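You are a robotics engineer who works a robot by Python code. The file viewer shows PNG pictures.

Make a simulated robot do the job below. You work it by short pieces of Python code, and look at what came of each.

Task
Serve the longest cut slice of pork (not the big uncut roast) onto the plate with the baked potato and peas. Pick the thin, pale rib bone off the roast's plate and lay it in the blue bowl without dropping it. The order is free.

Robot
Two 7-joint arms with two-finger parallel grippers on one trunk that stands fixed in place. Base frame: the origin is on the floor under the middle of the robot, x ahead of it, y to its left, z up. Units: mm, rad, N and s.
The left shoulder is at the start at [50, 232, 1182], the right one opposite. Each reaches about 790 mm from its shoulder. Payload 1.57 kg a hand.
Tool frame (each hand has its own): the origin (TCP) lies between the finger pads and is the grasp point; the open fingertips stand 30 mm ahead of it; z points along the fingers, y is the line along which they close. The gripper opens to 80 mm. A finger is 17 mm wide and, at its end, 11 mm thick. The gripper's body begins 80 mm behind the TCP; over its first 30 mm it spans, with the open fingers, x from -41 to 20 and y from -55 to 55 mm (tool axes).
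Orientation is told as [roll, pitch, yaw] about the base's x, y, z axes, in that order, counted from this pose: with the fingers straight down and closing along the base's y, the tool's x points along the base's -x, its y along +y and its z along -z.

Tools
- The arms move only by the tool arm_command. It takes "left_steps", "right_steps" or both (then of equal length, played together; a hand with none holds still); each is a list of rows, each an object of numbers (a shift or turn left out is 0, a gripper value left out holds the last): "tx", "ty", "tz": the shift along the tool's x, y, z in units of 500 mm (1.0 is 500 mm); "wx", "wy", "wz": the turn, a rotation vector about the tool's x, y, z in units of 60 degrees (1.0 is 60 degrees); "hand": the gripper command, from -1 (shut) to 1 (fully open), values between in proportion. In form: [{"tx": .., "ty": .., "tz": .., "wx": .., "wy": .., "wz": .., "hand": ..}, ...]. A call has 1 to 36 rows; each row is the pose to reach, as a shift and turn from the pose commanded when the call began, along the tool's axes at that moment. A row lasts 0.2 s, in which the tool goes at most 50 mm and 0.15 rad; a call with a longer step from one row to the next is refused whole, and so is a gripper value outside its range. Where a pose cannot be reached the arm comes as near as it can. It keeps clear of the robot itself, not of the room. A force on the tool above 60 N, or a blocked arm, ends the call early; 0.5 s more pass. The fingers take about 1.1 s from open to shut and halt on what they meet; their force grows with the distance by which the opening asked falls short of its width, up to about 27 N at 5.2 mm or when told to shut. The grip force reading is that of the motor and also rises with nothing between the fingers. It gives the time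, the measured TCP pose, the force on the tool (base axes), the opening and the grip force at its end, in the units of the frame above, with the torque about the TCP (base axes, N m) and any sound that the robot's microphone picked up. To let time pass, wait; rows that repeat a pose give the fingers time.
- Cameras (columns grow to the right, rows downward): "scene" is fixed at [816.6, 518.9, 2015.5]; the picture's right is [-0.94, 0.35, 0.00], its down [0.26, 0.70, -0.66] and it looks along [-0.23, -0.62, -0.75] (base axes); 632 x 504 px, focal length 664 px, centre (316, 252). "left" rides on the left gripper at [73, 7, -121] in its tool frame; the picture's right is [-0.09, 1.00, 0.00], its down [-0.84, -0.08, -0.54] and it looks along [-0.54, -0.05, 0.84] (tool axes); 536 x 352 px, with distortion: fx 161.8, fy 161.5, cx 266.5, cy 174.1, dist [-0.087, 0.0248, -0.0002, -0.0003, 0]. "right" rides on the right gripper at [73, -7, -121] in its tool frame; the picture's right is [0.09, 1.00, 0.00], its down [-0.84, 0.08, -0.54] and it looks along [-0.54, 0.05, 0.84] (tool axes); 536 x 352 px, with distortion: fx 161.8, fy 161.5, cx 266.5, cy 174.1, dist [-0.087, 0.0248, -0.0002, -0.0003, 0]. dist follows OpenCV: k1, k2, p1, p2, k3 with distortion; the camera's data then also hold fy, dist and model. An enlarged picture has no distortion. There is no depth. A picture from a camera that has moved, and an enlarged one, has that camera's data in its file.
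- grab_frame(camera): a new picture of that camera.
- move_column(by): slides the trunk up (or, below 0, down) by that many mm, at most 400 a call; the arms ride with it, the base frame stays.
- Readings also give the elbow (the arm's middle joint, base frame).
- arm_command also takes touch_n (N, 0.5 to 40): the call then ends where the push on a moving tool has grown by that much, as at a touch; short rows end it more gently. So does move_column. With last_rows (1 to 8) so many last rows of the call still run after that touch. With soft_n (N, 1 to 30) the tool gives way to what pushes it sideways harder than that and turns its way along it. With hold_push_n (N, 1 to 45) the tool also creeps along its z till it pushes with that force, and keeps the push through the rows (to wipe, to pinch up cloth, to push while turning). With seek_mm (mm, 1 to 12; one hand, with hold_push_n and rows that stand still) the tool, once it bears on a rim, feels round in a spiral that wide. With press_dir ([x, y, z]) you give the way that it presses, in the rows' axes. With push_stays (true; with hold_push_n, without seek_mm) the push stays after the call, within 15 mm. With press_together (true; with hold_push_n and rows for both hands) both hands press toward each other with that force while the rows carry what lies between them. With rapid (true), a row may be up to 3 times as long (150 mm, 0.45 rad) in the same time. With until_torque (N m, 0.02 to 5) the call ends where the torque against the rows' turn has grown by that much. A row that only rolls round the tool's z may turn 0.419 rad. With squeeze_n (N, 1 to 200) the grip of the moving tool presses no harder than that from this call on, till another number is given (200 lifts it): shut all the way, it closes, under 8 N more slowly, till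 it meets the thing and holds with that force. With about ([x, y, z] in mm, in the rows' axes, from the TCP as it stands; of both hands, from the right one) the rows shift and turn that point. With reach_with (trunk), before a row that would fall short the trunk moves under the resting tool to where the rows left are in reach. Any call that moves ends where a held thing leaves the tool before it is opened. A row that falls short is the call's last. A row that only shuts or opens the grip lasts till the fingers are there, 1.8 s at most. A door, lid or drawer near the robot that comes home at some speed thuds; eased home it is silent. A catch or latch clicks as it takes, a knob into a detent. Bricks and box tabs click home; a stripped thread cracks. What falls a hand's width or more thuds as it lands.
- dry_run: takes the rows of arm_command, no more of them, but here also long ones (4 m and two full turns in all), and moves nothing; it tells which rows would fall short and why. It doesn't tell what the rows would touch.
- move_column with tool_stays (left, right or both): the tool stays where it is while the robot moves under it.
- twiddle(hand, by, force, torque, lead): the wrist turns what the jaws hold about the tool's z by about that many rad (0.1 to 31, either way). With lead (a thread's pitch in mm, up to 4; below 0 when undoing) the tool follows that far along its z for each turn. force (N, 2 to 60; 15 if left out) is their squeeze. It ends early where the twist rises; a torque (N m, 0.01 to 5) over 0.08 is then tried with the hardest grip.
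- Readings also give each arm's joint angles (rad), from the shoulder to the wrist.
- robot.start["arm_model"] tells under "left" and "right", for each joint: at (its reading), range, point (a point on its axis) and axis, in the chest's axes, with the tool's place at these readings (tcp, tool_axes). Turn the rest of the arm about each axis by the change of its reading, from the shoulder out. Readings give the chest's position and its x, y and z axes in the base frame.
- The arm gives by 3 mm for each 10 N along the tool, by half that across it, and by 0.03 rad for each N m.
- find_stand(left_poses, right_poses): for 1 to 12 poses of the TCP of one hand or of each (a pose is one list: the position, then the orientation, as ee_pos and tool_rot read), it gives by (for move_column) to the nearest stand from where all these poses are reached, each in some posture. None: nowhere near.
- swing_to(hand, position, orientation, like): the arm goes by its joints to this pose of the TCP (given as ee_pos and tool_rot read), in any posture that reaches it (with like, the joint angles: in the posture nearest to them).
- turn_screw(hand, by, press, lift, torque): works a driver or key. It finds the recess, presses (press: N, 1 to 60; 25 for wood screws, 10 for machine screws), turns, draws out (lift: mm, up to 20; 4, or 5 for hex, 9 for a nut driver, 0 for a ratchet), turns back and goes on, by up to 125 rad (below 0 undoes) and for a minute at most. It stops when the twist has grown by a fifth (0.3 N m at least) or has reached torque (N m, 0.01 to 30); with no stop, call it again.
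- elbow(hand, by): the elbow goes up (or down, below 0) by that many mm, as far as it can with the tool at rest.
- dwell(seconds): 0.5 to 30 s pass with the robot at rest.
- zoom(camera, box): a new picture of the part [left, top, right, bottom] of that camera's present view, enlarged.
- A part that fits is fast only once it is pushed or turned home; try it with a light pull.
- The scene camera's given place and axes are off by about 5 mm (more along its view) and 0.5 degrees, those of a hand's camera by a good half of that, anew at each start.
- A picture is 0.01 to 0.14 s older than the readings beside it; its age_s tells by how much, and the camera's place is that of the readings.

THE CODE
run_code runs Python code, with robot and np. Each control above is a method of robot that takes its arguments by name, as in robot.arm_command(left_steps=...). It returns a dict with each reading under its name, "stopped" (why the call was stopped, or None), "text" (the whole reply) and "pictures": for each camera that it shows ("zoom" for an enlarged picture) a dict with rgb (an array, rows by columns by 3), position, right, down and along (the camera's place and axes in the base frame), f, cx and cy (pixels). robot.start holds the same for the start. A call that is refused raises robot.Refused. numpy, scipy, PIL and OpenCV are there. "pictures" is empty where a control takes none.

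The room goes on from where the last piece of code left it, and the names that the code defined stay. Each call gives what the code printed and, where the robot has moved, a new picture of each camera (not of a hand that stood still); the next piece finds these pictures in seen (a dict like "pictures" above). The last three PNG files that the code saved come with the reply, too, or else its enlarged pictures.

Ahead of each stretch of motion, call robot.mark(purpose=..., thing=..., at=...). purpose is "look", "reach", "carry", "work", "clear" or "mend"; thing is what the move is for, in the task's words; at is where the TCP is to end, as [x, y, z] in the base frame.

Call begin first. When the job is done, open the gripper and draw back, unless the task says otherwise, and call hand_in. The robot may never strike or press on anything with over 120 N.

Request:
begin()

```text
The code runs in /workdir/runs/start0.
clock: 0.0
left_ee_pos: [409.9, -29.0, 1201.9]
left_tool_rot: [0.0, 0.0, 0.001]
left_force: [0.3, -0.5, -0.3]
left_torque: [-0.02, 0.01, -0.04]
left_finger_gap: 80.0
left_grasp_force: 0.0
left_joint angles: [1.969, 0.019, -1.304, 1.201, 1.868, -1.953, 1.295]
left_elbow: [320.7, 218.1, 1302.1]
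right_ee_pos: [254.2, -323.0, 1250.3]
right_tool_rot: [-0.001, 0.0, 0.0]
right_force: [-0.1, 0.0, -0.2]
right_torque: [0.02, -0.04, 0.0]
right_finger_gap: 80.0
right_grasp_force: 0.1
right_joint angles: [0.182, 2.154, 0.534, 1.953, -0.709, 1.906, -2.491]
right_elbow: [38.2, -471.1, 1354.4]
trunk travel left (down, up): [-350.0, 93.0]
chest position: [-0.3, -0.9, 1182.2]
chest axes: [[1.0, 0.0, 0.0], [0.0, 1.0, 0.0], [0.0, 0.0, 1.0]]
at 0 s; pictures: scene, right, left
```

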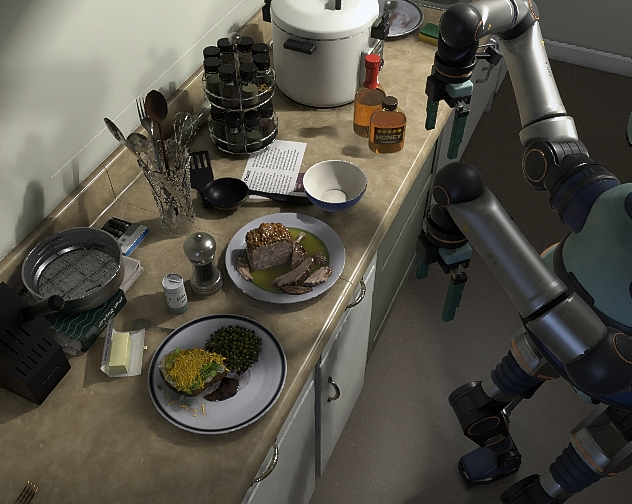

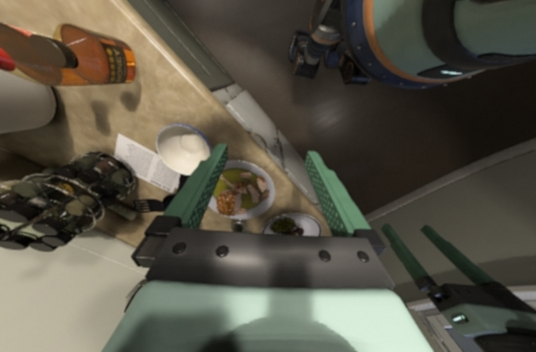

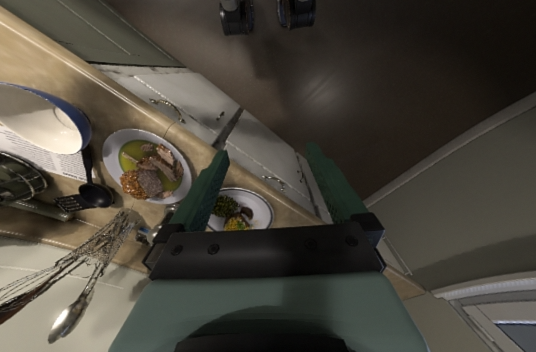

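```python
from PIL import Image
print(robot.start.keys())
for k,v in robot.start['pictures'].items():
    print(k,{a:b for a,b in v.items() if a!='rgb'})
def save(p,name):
    Image.fromarray(p['rgb']).save(name)
z1=robot.zoom(camera='scene',box=[220,200,350,310])['pictures']['zoom']
print({a:b for a,b in z1.items() if a!='rgb'}, z1['rgb'].shape)
z2=robot.zoom(camera='left',box=[95,120,200,215])['pictures']['zoom']
print({a:b for a,b in z2.items() if a!='rgb'}, z2['rgb'].shape)
z3=robot.zoom(camera='right',box=[200,150,285,230])['pictures']['zoom']
save(z1,'z1.png');save(z2,'z2.png');save(z3,'z3.png')
```

```text
dict_keys(['stopped', 'text', 'clock', 'left_ee_pos', 'left_tool_rot', 'left_force', 'left_torque', 'left_finger_gap', 'left_grasp_force', 'left_joint angles', 'left_elbow', 'right_ee_pos', 'right_tool_rot', 'right_force', 'right_torque', 'right_finger_gap', 'right_grasp_force', 'right_joint angles', 'right_elbow', 'trunk travel left (down, up)', 'chest position', 'chest axes', 'pictures', 'arm_model'])
scene {'position': array([ 816.6,  518.9, 2015.5]), 'right': array([-0.9356,  0.3531,  0.    ]), 'down': array([ 0.2648,  0.7015, -0.6616]), 'along': array([-0.2336, -0.619 , -0.7498]), 'f': 663.6, 'cx': 316.0, 'cy': 252.0, 'age_s': 0.091}
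right {'position': array([ 181. , -329.4, 1371.9]), 'right': array([-9.380e-02,  9.956e-01,  3.000e-04]), 'down': array([0.8367, 0.0786, 0.542 ]), 'along': array([ 0.5396,  0.0512, -0.8404]), 'f': 161.8, 'cx': 266.5, 'cy': 174.1, 'fy': 161.5, 'dist': array([-0.087 ,  0.0248, -0.0002, -0.0003,  0.    ]), 'model': 'radial', 'age_s': 0.104}
left {'position': array([ 337.2,  -22.4, 1325. ]), 'right': array([9.130e-02, 9.958e-01, 5.000e-04]), 'down': array([ 0.8364, -0.0769,  0.5428]), 'along': array([ 0.5406, -0.0491, -0.8399]), 'f': 161.8, 'cx': 266.5, 'cy': 174.1, 'fy': 161.5, 'dist': array([-0.087 ,  0.0248, -0.0002, -0.0003,  0.    ]), 'model': 'radial', 'age_s': 0.098}
{'position': array([ 816.6,  518.9, 2015.5]), 'right': array([-0.9356,  0.3531,  0.    ]), 'down': array([ 0.2648,  0.7015, -0.6616]), 'along': array([-0.2336, -0.619 , -0.7498]), 'f': 3040.4, 'cx': 458.0, 'cy': 238.3, 'age_s': 0.091} (504, 632, 3)
{'position': array([ 337.2,  -22.4, 1325. ]), 'right': array([9.130e-02, 9.958e-01, 5.000e-04]), 'down': array([ 0.8364, -0.0769,  0.5428]), 'along': array([ 0.5406, -0.0491, -0.8399]), 'f': 553.5, 'cx': 699.4, 'cy': 199.5, 'age_s': 0.098} (351, 536, 3)
at 0 s; pictures: z1.png, z2.png, z3.png
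```

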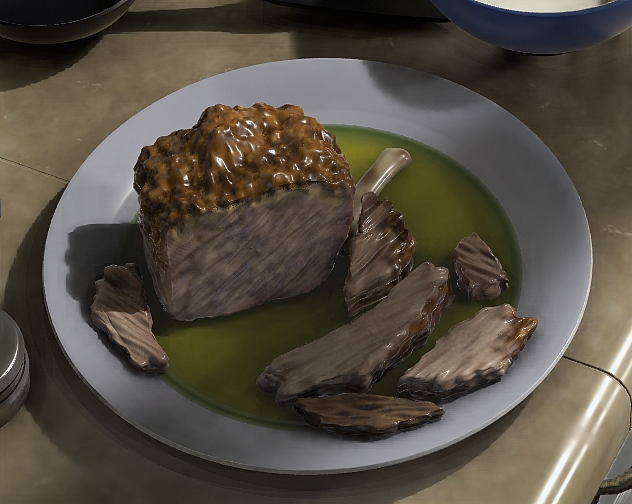

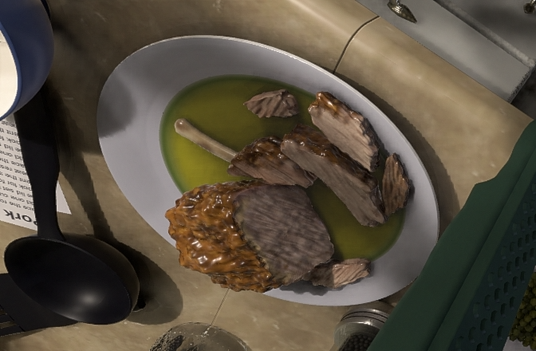

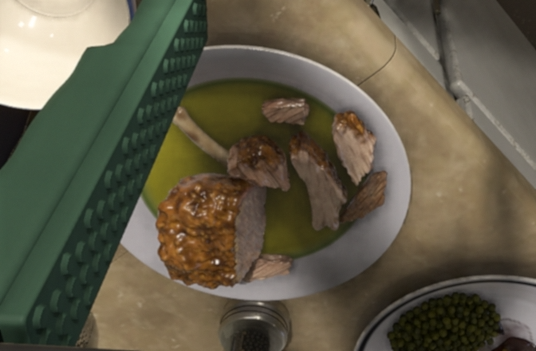

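```python
import cv2
def ray(p,u,v):
    if 'dist' in p and p.get('dist') is not None and np.any(np.array(p['dist'])!=0):
        K=np.array([[p['f'],0,p['cx']],[0,p.get('fy',p['f']),p['cy']],[0,0,1]])
        x,y=cv2.undistortPointsIter(np.array([[[u,v]]],float),K,np.array(p['dist']),None,None,(3,100,1e-9))[0,0]
    else:
        x=(u-p['cx'])/p['f'];y=(v-p['cy'])/p.get('fy',p['f'])
    d=np.array(p['along'])+x*np.array(p['right'])+y*np.array(p['down'])
    return np.array(p['position'],float),d/np.linalg.norm(d)
def tri(*obs):
    A=np.zeros((3,3));b=np.zeros(3);rs=[]
    for p,u,v in obs:
        o,d=ray(p,u,v);M=np.eye(3)-np.outer(d,d);A+=M;b+=M@o;rs.append((o,M))
    X=np.linalg.solve(A,b)
    return X.round(1),[round(float(np.linalg.norm(M@(X-o))),1) for o,M in rs]
def onz(p,u,v,z):
    o,d=ray(p,u,v);return (o+d*(z-o[2])/d[2]).round(1)
def proj(p,X):
    r=np.array(X,float)-p['position'];z=r@p['along'];x=r@p['right']/z;y=r@p['down']/z
    if p.get('dist') is not None:
        k=p['dist'];r2=x*x+y*y;s=1+k[0]*r2+k[1]*r2*r2
        x,y=x*s+2*k[2]*x*y+k[3]*(r2+2*x*x),y*s+k[2]*(r2+2*y*y)+2*k[3]*x*y
    return np.array([p['cx']+p['f']*x,p['cy']+p.get('fy',p['f'])*y])
print('bone end',tri((z1,398,157),(z2,181,126),(z3,178,113)))
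print('bone end',tri((z1,398,157),(z2,181,126)))
print('crack',tri((z1,563,357),(z2,334,72),(z3,358,83)))
print('small',tri((z1,480,266),(z2,272,102),(z3,286,109)))
print('slice end a',tri((z1,433,268),(z2,290,140),(z3,298,141)))
print('slice end b',tri((z1,268,378),(z2,372,224),(z3,326,227)))
za=robot.zoom(camera='scene',box=[265,225,340,300])['pictures']['zoom']
zb=robot.zoom(camera='left',box=[120,138,185,195])['pictures']['zoom']
zc=robot.zoom(camera='scene',box=[135,305,300,440])['pictures']['zoom']
def save(p,name,s=1.0):
    im=Image.fromarray(p['rgb'])
    if s!=1: im=im.resize((int(im.width*s),int(im.height*s)),Image.LANCZOS)
    im.save(name)
save(za,'za.png',2);save(zb,'zb.png',2);save(zc,'zc.png',2)
```

```text
bone end (array([ 487. , -448.2,  924.3]), [5.2, 1.2, 4.3])
bone end (array([ 486.1, -440.2,  929.6]), [2.2, 2.2])
crack (array([ 456. , -312.3,  912.8]), [7.1, 4.7, 3.1])
small (array([ 474.9, -366. ,  924.8]), [4.2, 0.4, 3.9])
slice end a (array([ 499.7, -357.4,  937.9]), [1.2, 2.5, 1.6])
slice end b (array([ 590.1, -330.7,  930.6]), [2.4, 1.4, 1.3])
at 0 s; pictures: za.png, zb.png, zc.png
```

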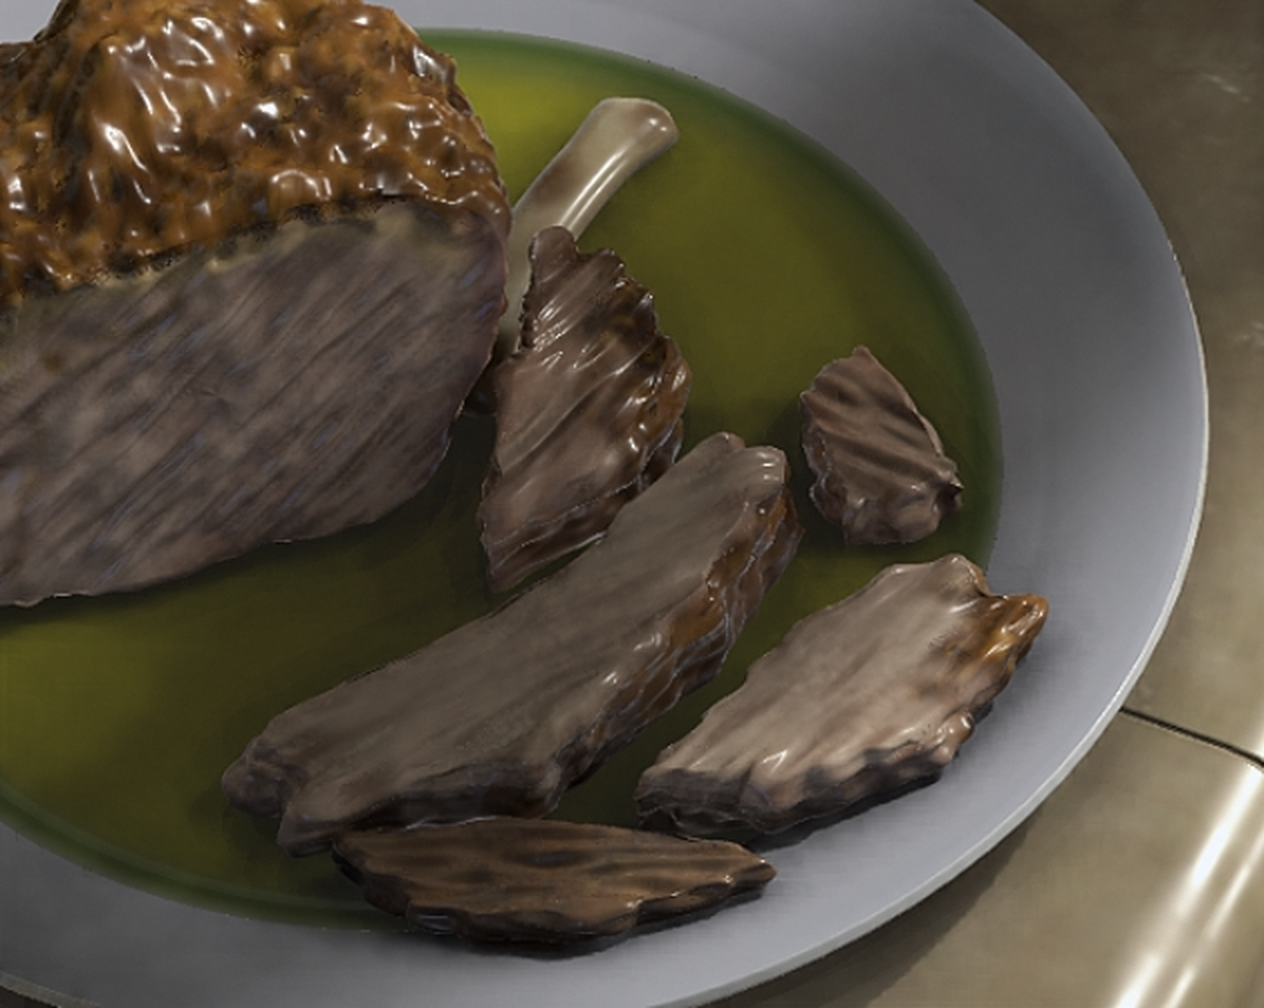

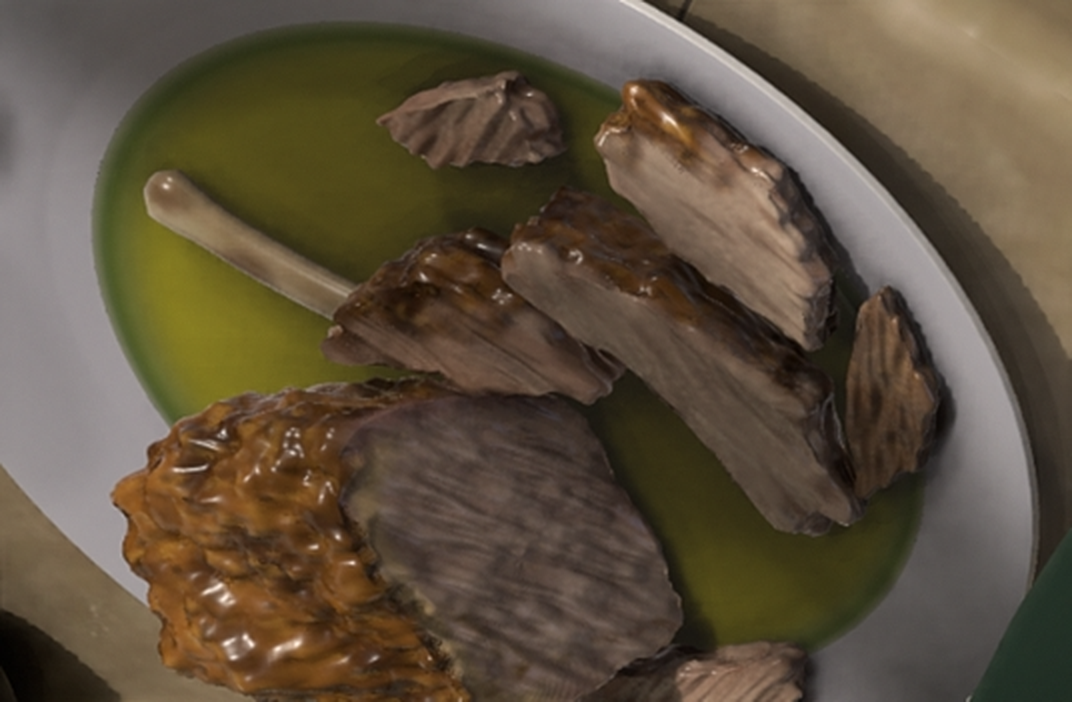

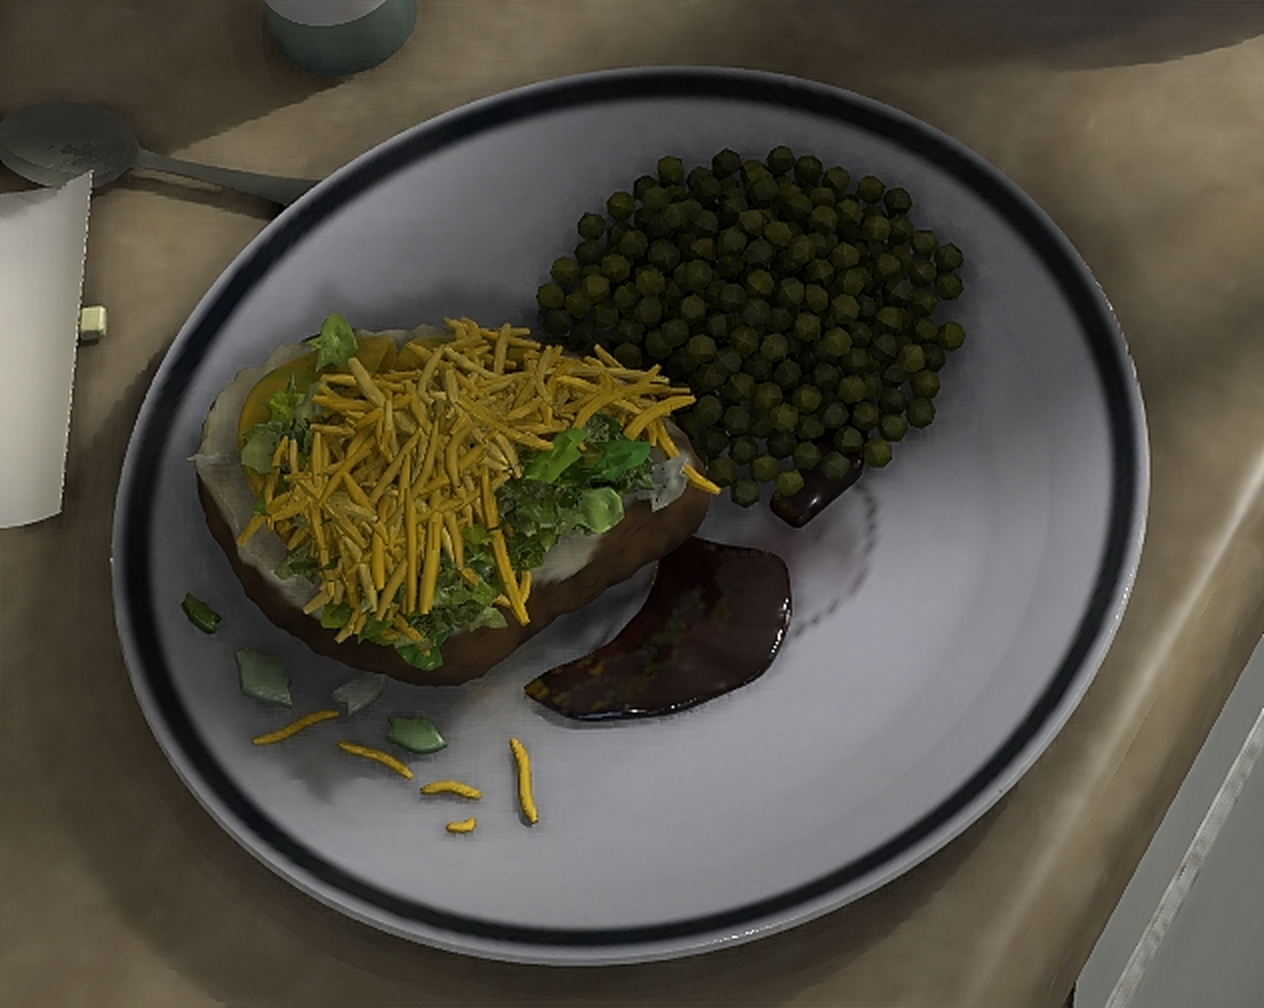

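```python
S0=robot.start['pictures']['scene'];L0=robot.start['pictures']['left'];R0=robot.start['pictures']['right']
zd=robot.zoom(camera='scene',box=[280,40,430,220])['pictures']['zoom']
ze=robot.zoom(camera='right',box=[140,110,230,190])['pictures']['zoom']
zf=robot.zoom(camera='right',box=[215,165,280,225])['pictures']['zoom']
save(zd,'zd.png',2);save(ze,'ze.png',2);save(zf,'zf.png',2)
print(robot.start['arm_model']['right'])
```

```text
{'at': [0.18186, 2.15426, 0.53337, 1.95372, -0.70895, 1.90625, -2.49146], 'range': [[-1.15192, 2.96706], [-0.40143, 2.56563], [-2.56563, 2.56563], [0.03491, 2.51327], [-2.86234, 2.86234], [-2.00713, 2.00713], [-3.00197, 3.00197]], 'point': [[50.0, -167.7, 0.0], [50.0, -232.1, 0.0], [41.2, -305.8, 47.9], [36.1, -472.3, 171.0], [108.5, -433.5, 215.4], [254.2, -322.7, 279.2], [254.2, -322.7, 224.2]], 'axis': [[0.0, -1.0, 0.0], [-0.9835, 0.0, -0.1809], [-0.0997, -0.8346, 0.5418], [-0.6301, 0.4744, 0.6148], [0.7516, 0.5716, 0.3292], [-0.6054, 0.7959, 0.0001], [0.0, 0.0001, -1.0]], 'slides': [False, False, False, False, False, False, False], 'tcp': [254.2, -322.7, 69.2], 'tool_axes': [[-1.0, -0.0001, 0.0], [-0.0001, 1.0, 0.0001], [0.0, 0.0001, -1.0]]}
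at 0 s; pictures: zd.png, ze.png, zf.png
```

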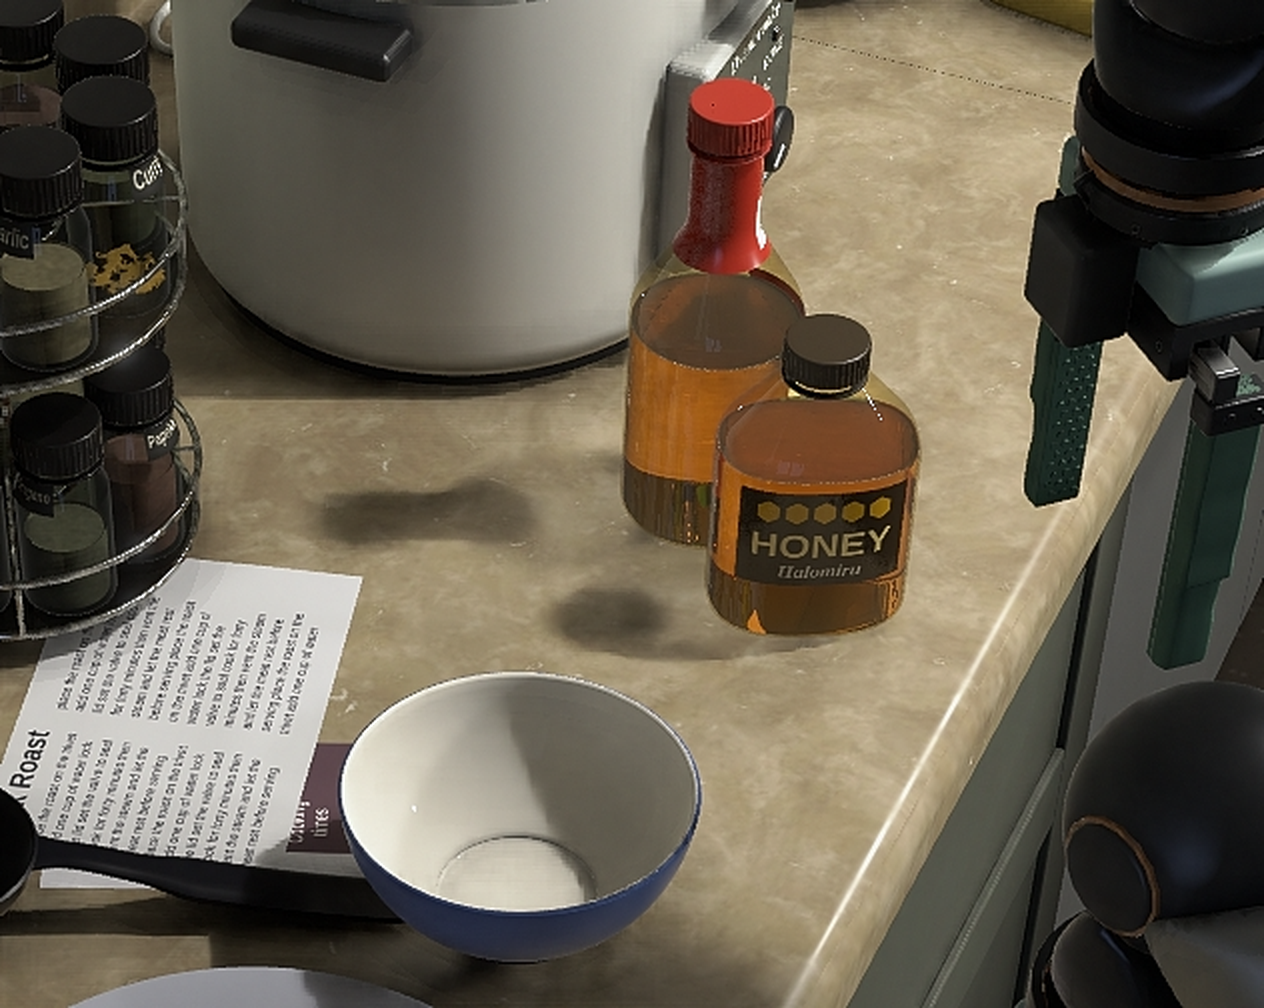

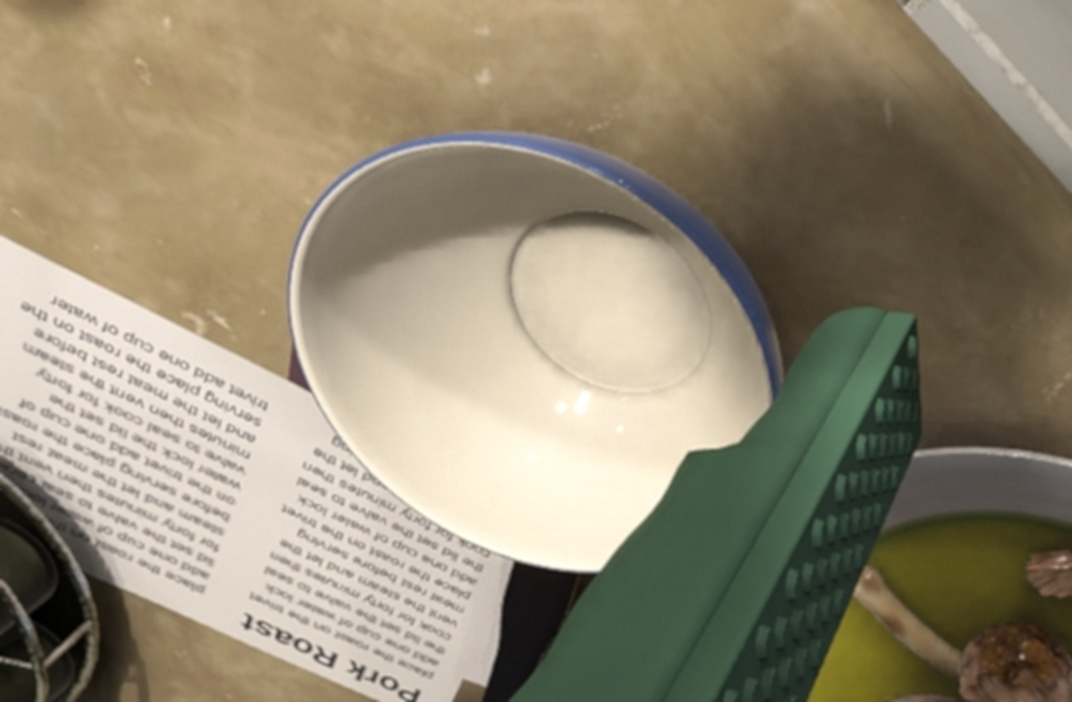

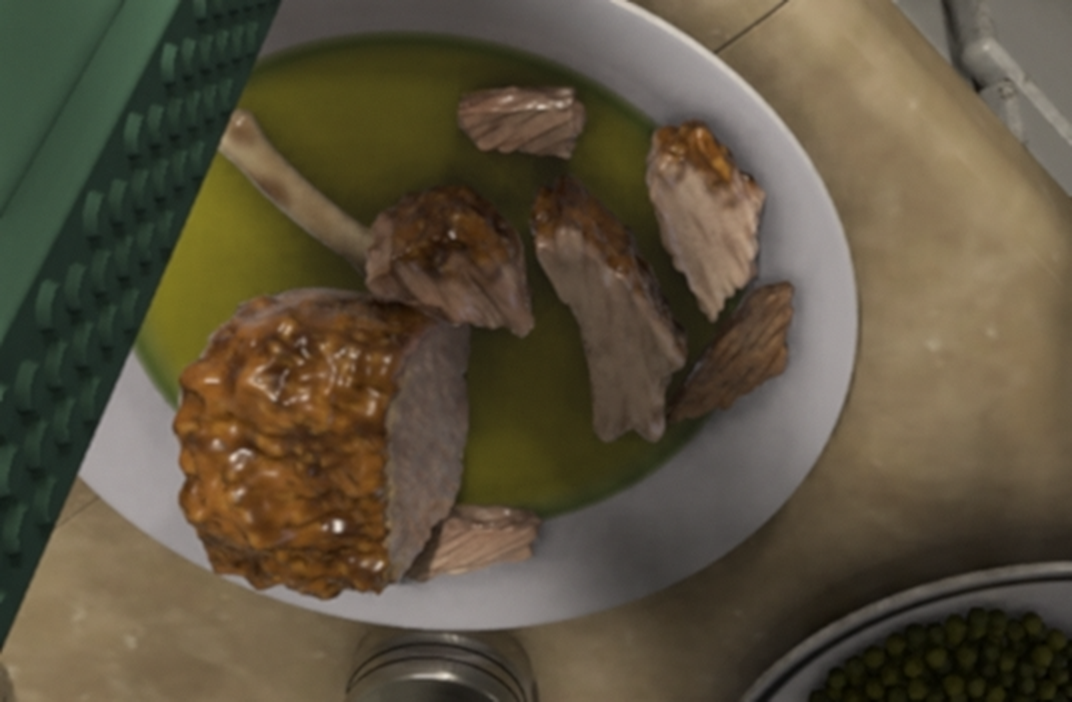

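```python
def H(p,u,v,s=2): return (p,(u+0.5)/s-0.5,(v+0.5)/s-0.5)
M={'endB1':[H(za,222,780),H(zb,790,532),H(zf,603,440)],
'endB2':[H(za,290,850),H(zb,850,524),H(zf,655,440)],
'brown tip':[H(za,775,873),H(zb,887,288),H(zf,790,284)],
'small tip':[H(za,860,348),H(zb,378,122),H(zf,460,105)],
'chunk tip':[H(za,497,590),H(zb,595,400),H(zf,525,335)],
's2 low':[H(za,640,780),H(zb,815,348),H(zf,713,320)],
's2 orange':[H(za,1045,600),H(zb,635,85),H(zf,690,125)],
'bone end':[H(za,655,115),H(zb,163,183),H(zf,240,122)],
'chunk top':[H(za,550,230),H(zb,328,352),H(zf,372,285)],
'sliceA':[H(za,725,436),H(zb,506,268),H(zf,538,250)],
}
for k,v in M.items(): print(k,tri(*v),'LR',tri(v[1],v[2]),'SR',tri(v[0],v[2]))
from scipy.optimize import least_squares
def fitcircle(obs,x0):
    def res(x):
        r=[]
        for p,u,v in obs:
            o,d=ray(p,u,v);X=o+d*(x[2]-o[2])/d[2]
            r.append(np.hypot(X[0]-x[0],X[1]-x[1])-x[3])
        return r
    s=least_squares(res,x0);return s.x.round(1),np.round(s.fun,1)
print('bowl rim',fitcircle([H(zd,*q) for q in [(340,790),(520,673),(702,795),(520,912),(400,700),(650,710),(400,880),(650,878)]]+[H(ze,*q) for q in [(292,300),(460,143),(350,175),(600,175),(740,300),(772,385),(560,568),(400,497),(330,410)]],[400,-600,980,70]))
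print('bowl floor',fitcircle([H(zd,*q) for q in [(440,885),(515,836),(595,885),(465,850),(570,850)]]+[H(ze,*q) for q in [(510,275),(590,212),(712,320),(635,393),(545,355)]],[400,-600,930,30]))
print('roast plate',fitcircle([(z1,*q) for q in [(43,270),(320,58),(592,260),(320,473),(130,110),(520,115),(130,418),(520,405)]]+[(z2,*q) for q in [(97,115),(200,35),(439,230),(330,306),(350,85)]]+[(z3,*q) for q in [(411,180),(260,45),(250,299),(350,87)]],[540,-400,930,120]))
print('gravy',fitcircle([H(za,*q) for q in [(430,30),(700,80),(900,215),(1002,450),(0,795),(300,925)]]+[H(zb,*q) for q in [(92,230),(360,22),(170,85),(600,85),(922,500),(830,640)]]+[H(zf,*q) for q in [(400,32),(640,115),(560,515),(140,360),(260,70)]],[540,-400,920,80]))
zg=robot.zoom(camera='left',box=[200,175,290,240])['pictures']['zoom']
zh=robot.zoom(camera='right',box=[255,200,330,245])['pictures']['zoom']
zi=robot.zoom(camera='scene',box=[95,80,265,330])['pictures']['zoom']
save(zg,'zg.png',2);save(zh,'zh.png',2);save(zi,'zi.png',2)
```

```text
endB1 (array([ 594.7, -338.4,  926.6]), [5.6, 3.3, 3.8]) LR (array([ 592.8, -339.7,  931. ]), [1.8, 1.8]) SR (array([ 596.1, -337.1,  925.6]), [4.4, 4.4])
endB2 (array([ 590.9, -320.5,  928.9]), [6.6, 2.4, 4.7]) LR (array([ 591.7, -323.3,  930.8]), [1.6, 1.6]) SR (array([ 591.6, -319.6,  927.7]), [5.5, 5.5])
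brown tip (array([ 523.4, -284.6,  931.4]), [4.4, 0.7, 3.8]) LR (array([ 525.7, -286.9,  930.4]), [1.3, 1.3]) SR (array([ 523.3, -284.5,  930.9]), [4.1, 4.1])
small tip (array([ 471.6, -383.8,  928.8]), [4.7, 1.9, 3.2]) LR (array([ 474. , -386.9,  927.4]), [0.2, 0.2]) SR (array([ 470.9, -383.9,  927.6]), [3.9, 3.9])
chunk tip (array([ 544.9, -360.4,  934.4]), [11.2, 4.7, 7.1]) LR (array([ 545.9, -364.9,  938. ]), [1.8, 1.8]) SR (array([ 546. , -359.1,  931.2]), [9.0, 9.0])
s2 low (array([ 536.9, -306.8,  934.1]), [3.9, 0.3, 3.7]) LR (array([ 538.9, -308.9,  933.3]), [1.6, 1.6]) SR (array([ 537.1, -306.7,  934. ]), [3.8, 3.8])
s2 orange (array([ 466.4, -317.9,  935.7]), [5.1, 1.3, 4.4]) LR (array([ 469.9, -321.1,  932.9]), [1.2, 1.2]) SR (array([ 465.7, -318.1,  935.3]), [4.7, 4.7])
bone end (array([ 483.9, -446.4,  925.9]), [4.1, 0.4, 4.0]) LR (array([ 486.5, -449.8,  923.8]), [1.6, 1.6]) SR (array([ 483.6, -446.4,  926. ]), [4.0, 4.0])
chunk top (array([ 517.1, -404.4,  953.7]), [4.4, 0.5, 4.3]) LR (array([ 520.2, -407.9,  951.7]), [1.6, 1.6]) SR (array([ 516.8, -404.5,  953.7]), [4.3, 4.3])
sliceA (array([ 503.9, -358.4,  947.6]), [4.5, 0.6, 4.7]) LR (array([ 506.1, -361.1,  946.8]), [2.3, 2.3]) SR (array([ 504.3, -358.3,  947.7]), [4.6, 4.6])
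bowl rim (array([ 380. , -529.7,  981.7,   73.7]), array([-4.8, -6.2,  6.3,  3.4, -7. ,  0.8, -0.4,  6.7,  4.2, -1.5,  1.9,
       -4. , -5.7, -5.6,  2.8,  5.5,  3.7]))
bowl floor (array([ 378.6, -529.5,  924.7,   32.8]), array([-4. , -5.3,  3.9, -6.9, -0.3,  5.8, -1. , -2.6,  3.5,  6.9]))
roast plate (array([ 546.9, -388.7,  938.2,  128.9]), array([-2. , -2.8,  2.4,  3.6,  0.5,  2.4, -0.2,  5.6,  0.8,  0.2, -1.5,
       -0.8, -0.2, -5.2,  1.3,  3. , -7.2]))
gravy (array([ 548. , -391.1,  924.6,   95.8]), array([-4.3, -1.2,  1.7,  4.6, -2.4,  4. ,  0.7,  1.1, -0.7, -0.1, -0.8,
       -2.2, -0.2, -4. ,  0.2,  5.3, -1.3]))
at 0 s; pictures: zg.png, zh.png, zi.png
```

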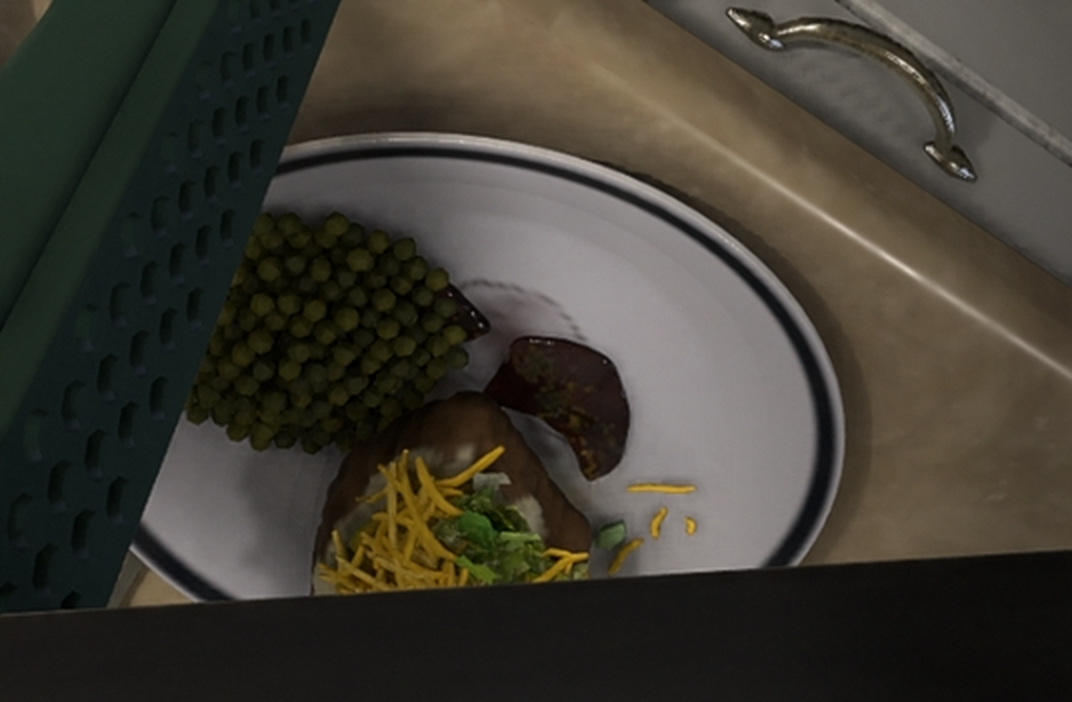

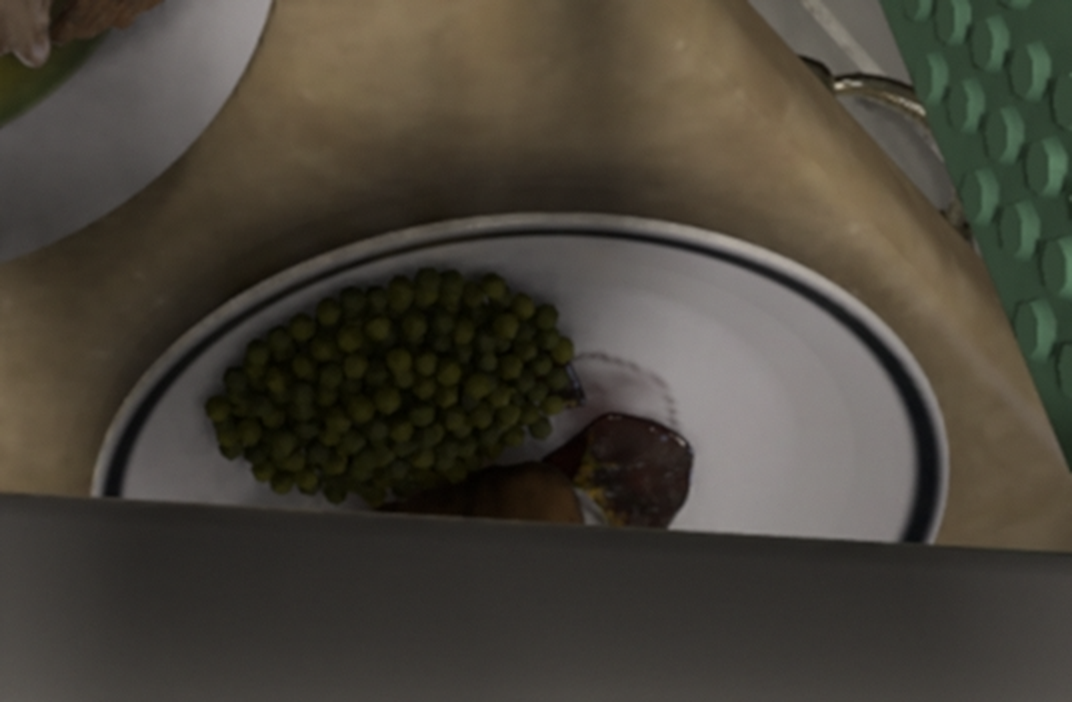

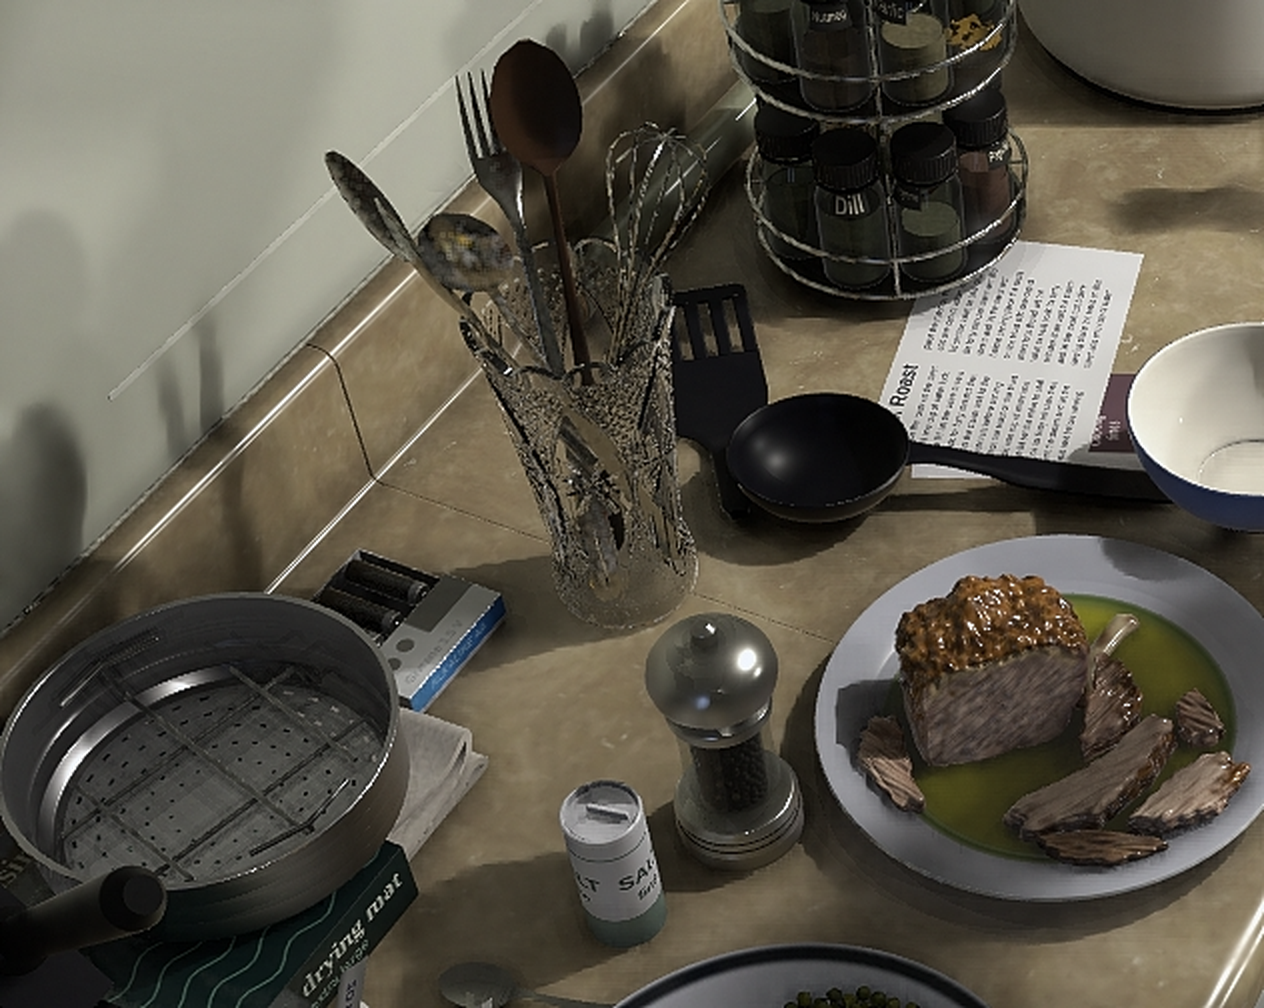

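```python
from scipy.spatial.transform import Rotation as Ro, Slerp
print('dinner rim',fitcircle([H(zc,*q) for q in [(112,570),(680,67),(1150,480),(590,966),(300,195),(1020,200),(250,850),(1000,800)]]+[H(zg,*q) for q in [(420,133),(845,440),(700,212),(810,560),(170,590)]]+[H(zh,*q) for q in [(92,490),(570,212),(948,460),(280,272),(820,275)]],[700,-130,935,130]))
print('sauce tip',tri(H(zc,527,690),H(zg,592,480)))
print('sauce2',tri(H(zc,797,527),H(zg,489,327),H(zh,583,402)))
print('cheese a',tri(H(zc,515,740),H(zg,629,489)),tri(H(zc,533,822),H(zg,695,490)),tri(H(zc,460,826),H(zg,691,526)))
for n,q in dict(sauceR=(790,600),sauceB=(680,712),peas=(880,460),peas2=(935,410),free=(850,700),free2=(950,560),free3=(680,820),well1=(990,560),well2=(850,780),potato=(705,520),potato2=(470,683)).items(): print(n,onz(*H(zc,*q),921))
print('mill base',onz(*H(zi,740,815),915),'vase',onz(*H(zi,625,570),912),'salt',onz(*H(zi,625,912),912))
def heightover(p,u,v,xy):
    o,d=ray(p,u,v);t=((np.array(xy)-o[:2])@d[:2])/(d[:2]@d[:2]);return (o+t*d).round(0)
print('mill top',heightover(*H(zi,705,630),onz(*H(zi,740,815),915)[:2]))
print('honey',onz(*H(zd,808,595),912),heightover(*H(zd,828,335),onz(*H(zd,808,595),912)[:2]))
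RB=np.array([[-1,0,0],[0,1,0],[0,0,-1.]])
def Rof(rpy): return Ro.from_euler('xyz',rpy).as_matrix()@RB
last=dict(robot.start)
def pose(r=None,h='right'):
    r=r or last
    return np.array(r[h+'_ee_pos'],float),Rof(r[h+'_tool_rot'])
def g2h(mm): return float(np.clip(mm/40-1,-1,1))
def mkrows(pts,base=None):
    p0,Rr=base or pose()
    rows=[]
    for p,R,g in pts:
        t=Rr.T@(np.array(p)-p0)/500;w=Ro.from_matrix(Rr.T@R).as_rotvec()/(np.pi/3)
        d=dict(tx=t[0],ty=t[1],tz=t[2],wx=w[0],wy=w[1],wz=w[2])
        if g is not None:d['hand']=g2h(g)
        rows.append({k:float(v) for k,v in d.items()})
    return rows
def path(way,rpy,n,g0=None,g1=None,base=None,turn=(0,1),grip=(0,1)):
    # Bezier through control points, eased by arc length
    from math import comb
    p0,Rr=base or pose()
    C=np.array([p0]+[np.array(w,float) for w in way]);m=len(C)-1
    T=np.linspace(0,1,400);B=sum(comb(m,i)*((1-T)**(m-i)*T**i)[:,None]*C[i] for i in range(m+1))
    L=np.r_[0,np.cumsum(np.linalg.norm(np.diff(B,axis=0),axis=1))];L=L/max(L[-1],1e-9)
    sl=Slerp([0,1],Ro.from_matrix([Rr,Rof(rpy)]));out=[]
    for i in range(1,n+1):
        t=i/n;s=0.35*t+0.65*(3*t*t-2*t**3)
        p=np.array([np.interp(s,L,B[:,k]) for k in range(3)])
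        a=np.clip((s-turn[0])/(turn[1]-turn[0]),0,1);b=np.clip((t-grip[0])/(grip[1]-grip[0]),0,1)
        out.append((p,sl(a).as_matrix(),None if g1 is None else (g1 if g0 is None else g0+(g1-g0)*b)))
    return out
pts=path([[480,-345,1200],[552,-338,1040]],[0,0,0.26],12,80,56)
print(robot.dry_run(right_steps=mkrows(pts))['text'])
print(robot.find_stand(right_poses=[[552,-338,950,0,0,0.26],[640,-90,950,0,0,0.8],[640,-90,1040,0,0,0.8],[505,-430,950,0,0,0.8],[380,-530,960,0,0,0.8]])['text'])
```

```text
dinner rim (array([ 758.4, -164.4,  934.4,  129.7]), array([-2. , -1.3,  2.3,  1.5, -1.4, -1.8, -0.8,  2.7,  1.3, -1.5,  0.7,
        1. ,  2.7,  2.2, -1.5, -1.8,  0.2, -2.4]))
sauce tip (array([ 796.2, -126.1,  918.4]), [0.8, 0.8])
sauce2 (array([ 721.7, -148.8,  919.3]), [3.1, 1.4, 3.4])
cheese a (array([ 802.3, -113.9,  918.1]), [0.8, 0.8]) (array([803.8, -90.5, 919. ]), [1.0, 1.0]) (array([820.5, -94.1, 921. ]), [0.5, 0.5])
sauceR [ 728.2 -125.   921. ]
sauceB [ 762.3 -104.5  921. ]
peas [ 695.3 -155.9  921. ]
peas2 [ 677.7 -165.2  921. ]
free [722.2 -92.9 921. ]
free2 [ 687.3 -121.7  921. ]
free3 [770.1 -76.3 921. ]
well1 [ 677.9 -118.2  921. ]
well2 [728.5 -72.  921. ]
potato [ 741.9 -154.7  921. ]
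potato2 [ 808.7 -130.5  921. ]
mill base [ 721.4 -392.2  915. ] vase [ 737.6 -593.5  912. ] salt [ 792.4 -353.3  912. ]
mill top [ 721. -392. 1058.]
honey [ 174.3 -668.8  912. ] [ 177. -670. 1056.]
right hand would fall short: row 11, 12 (row 11: joint 1, 7 at its end (1 is at the shoulder); short by 20.0 mm and 0.017 rad; another posture of the arm reaches the last pose; with reach_with the robot looks for a place from which the rows are in reach)
by: None
at 0 s; pictures: scene
```

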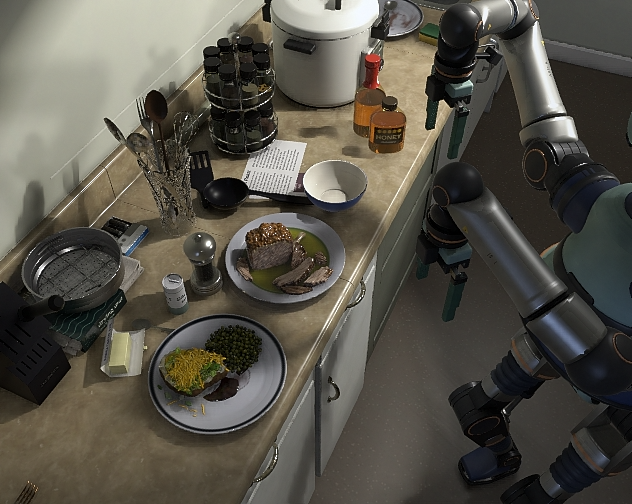

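```python
AM=robot.start['arm_model']['right']
q0=np.array(AM['at']);rng=np.array(AM['range']);PT=np.array(AM['point']);AX=np.array(AM['axis']);AX/=np.linalg.norm(AX,axis=1)[:,None]
chest=np.array(robot.start['chest position'])
def fk(q,ch=None):
    ch=chest if ch is None else ch
    R=np.eye(3);t=np.zeros(3);P=[]
    for i in range(7):
        P.append(R@PT[i]+t+ch)
        Ri=Ro.from_rotvec(AX[i]*(q[i]-q0[i])).as_matrix();ti=PT[i]-Ri@PT[i]
        t=R@ti+t;R=R@Ri
    return R@np.array(AM['tcp'])+t+ch,R@np.array(AM['tool_axes']).T,np.array(P)
def ik(p,R,qi,w=0.02,ch=None):
    def res(q):
        a,b,_=fk(q,ch);return np.r_[(a-p)/100,Ro.from_matrix(b@R.T).as_rotvec()*2,w*(q-qi)]
    s=least_squares(res,np.clip(qi,rng[:,0]+.031,rng[:,1]-.031),bounds=(rng[:,0]+.03,rng[:,1]-.03))
    a,b,P=fk(s.x,ch);return s.x,np.linalg.norm(a-p),np.linalg.norm(Ro.from_matrix(b@R.T).as_rotvec()),P
def Rt(head,tilt,flip=False):
    # fingers lean by tilt toward heading; closing line level and across the heading
    R=Ro.from_euler('z',head).as_matrix()@Ro.from_euler('y',-tilt).as_matrix()@RB
    return R@np.diag([-1,-1,1.]) if flip else R
def rpyof(R): return Ro.from_matrix(R@RB.T).as_euler('xyz')
d=np.radians
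for tilt in (28,32,36,40):
  for head in (25,40):
    R=Rt(d(head),d(tilt));p=np.array([720,-98,945.]);w=p-210*R[:,2];print(tilt,head,w.round(),np.linalg.norm(w-(chest+PT[1])).round())
for flip in (False,True):
    for name,p,R in [('slice',[555,-340,945],Rt(d(15),d(36),flip)),('plate',[720,-98,945],Rt(d(30),d(36),flip))]:
        print(flip,name,robot.find_stand(right_poses=[list(p)+list(rpyof(R))])['text'])
zj=robot.zoom(camera='scene',box=[400,0,560,170])['pictures']['zoom'];save(zj,'zj.png',2)
zk=robot.zoom(camera='scene',box=[390,160,520,330])['pictures']['zoom'];save(zk,'zk.png',2)
```

```text
28 25 [ 631. -140. 1130.] 591.0
28 40 [ 644. -161. 1130.] 601.0
32 25 [ 619. -145. 1123.] 579.0
32 40 [ 635. -170. 1123.] 591.0
36 25 [ 608. -150. 1115.] 569.0
36 40 [ 625. -177. 1115.] 582.0
40 25 [ 598. -155. 1106.] 559.0
40 40 [ 617. -185. 1106.] 574.0
False slice by: 0.0
False plate by: None
True slice by: 0.0
True plate by: None
at 0 s; pictures: scene, zj.png, zk.png
```

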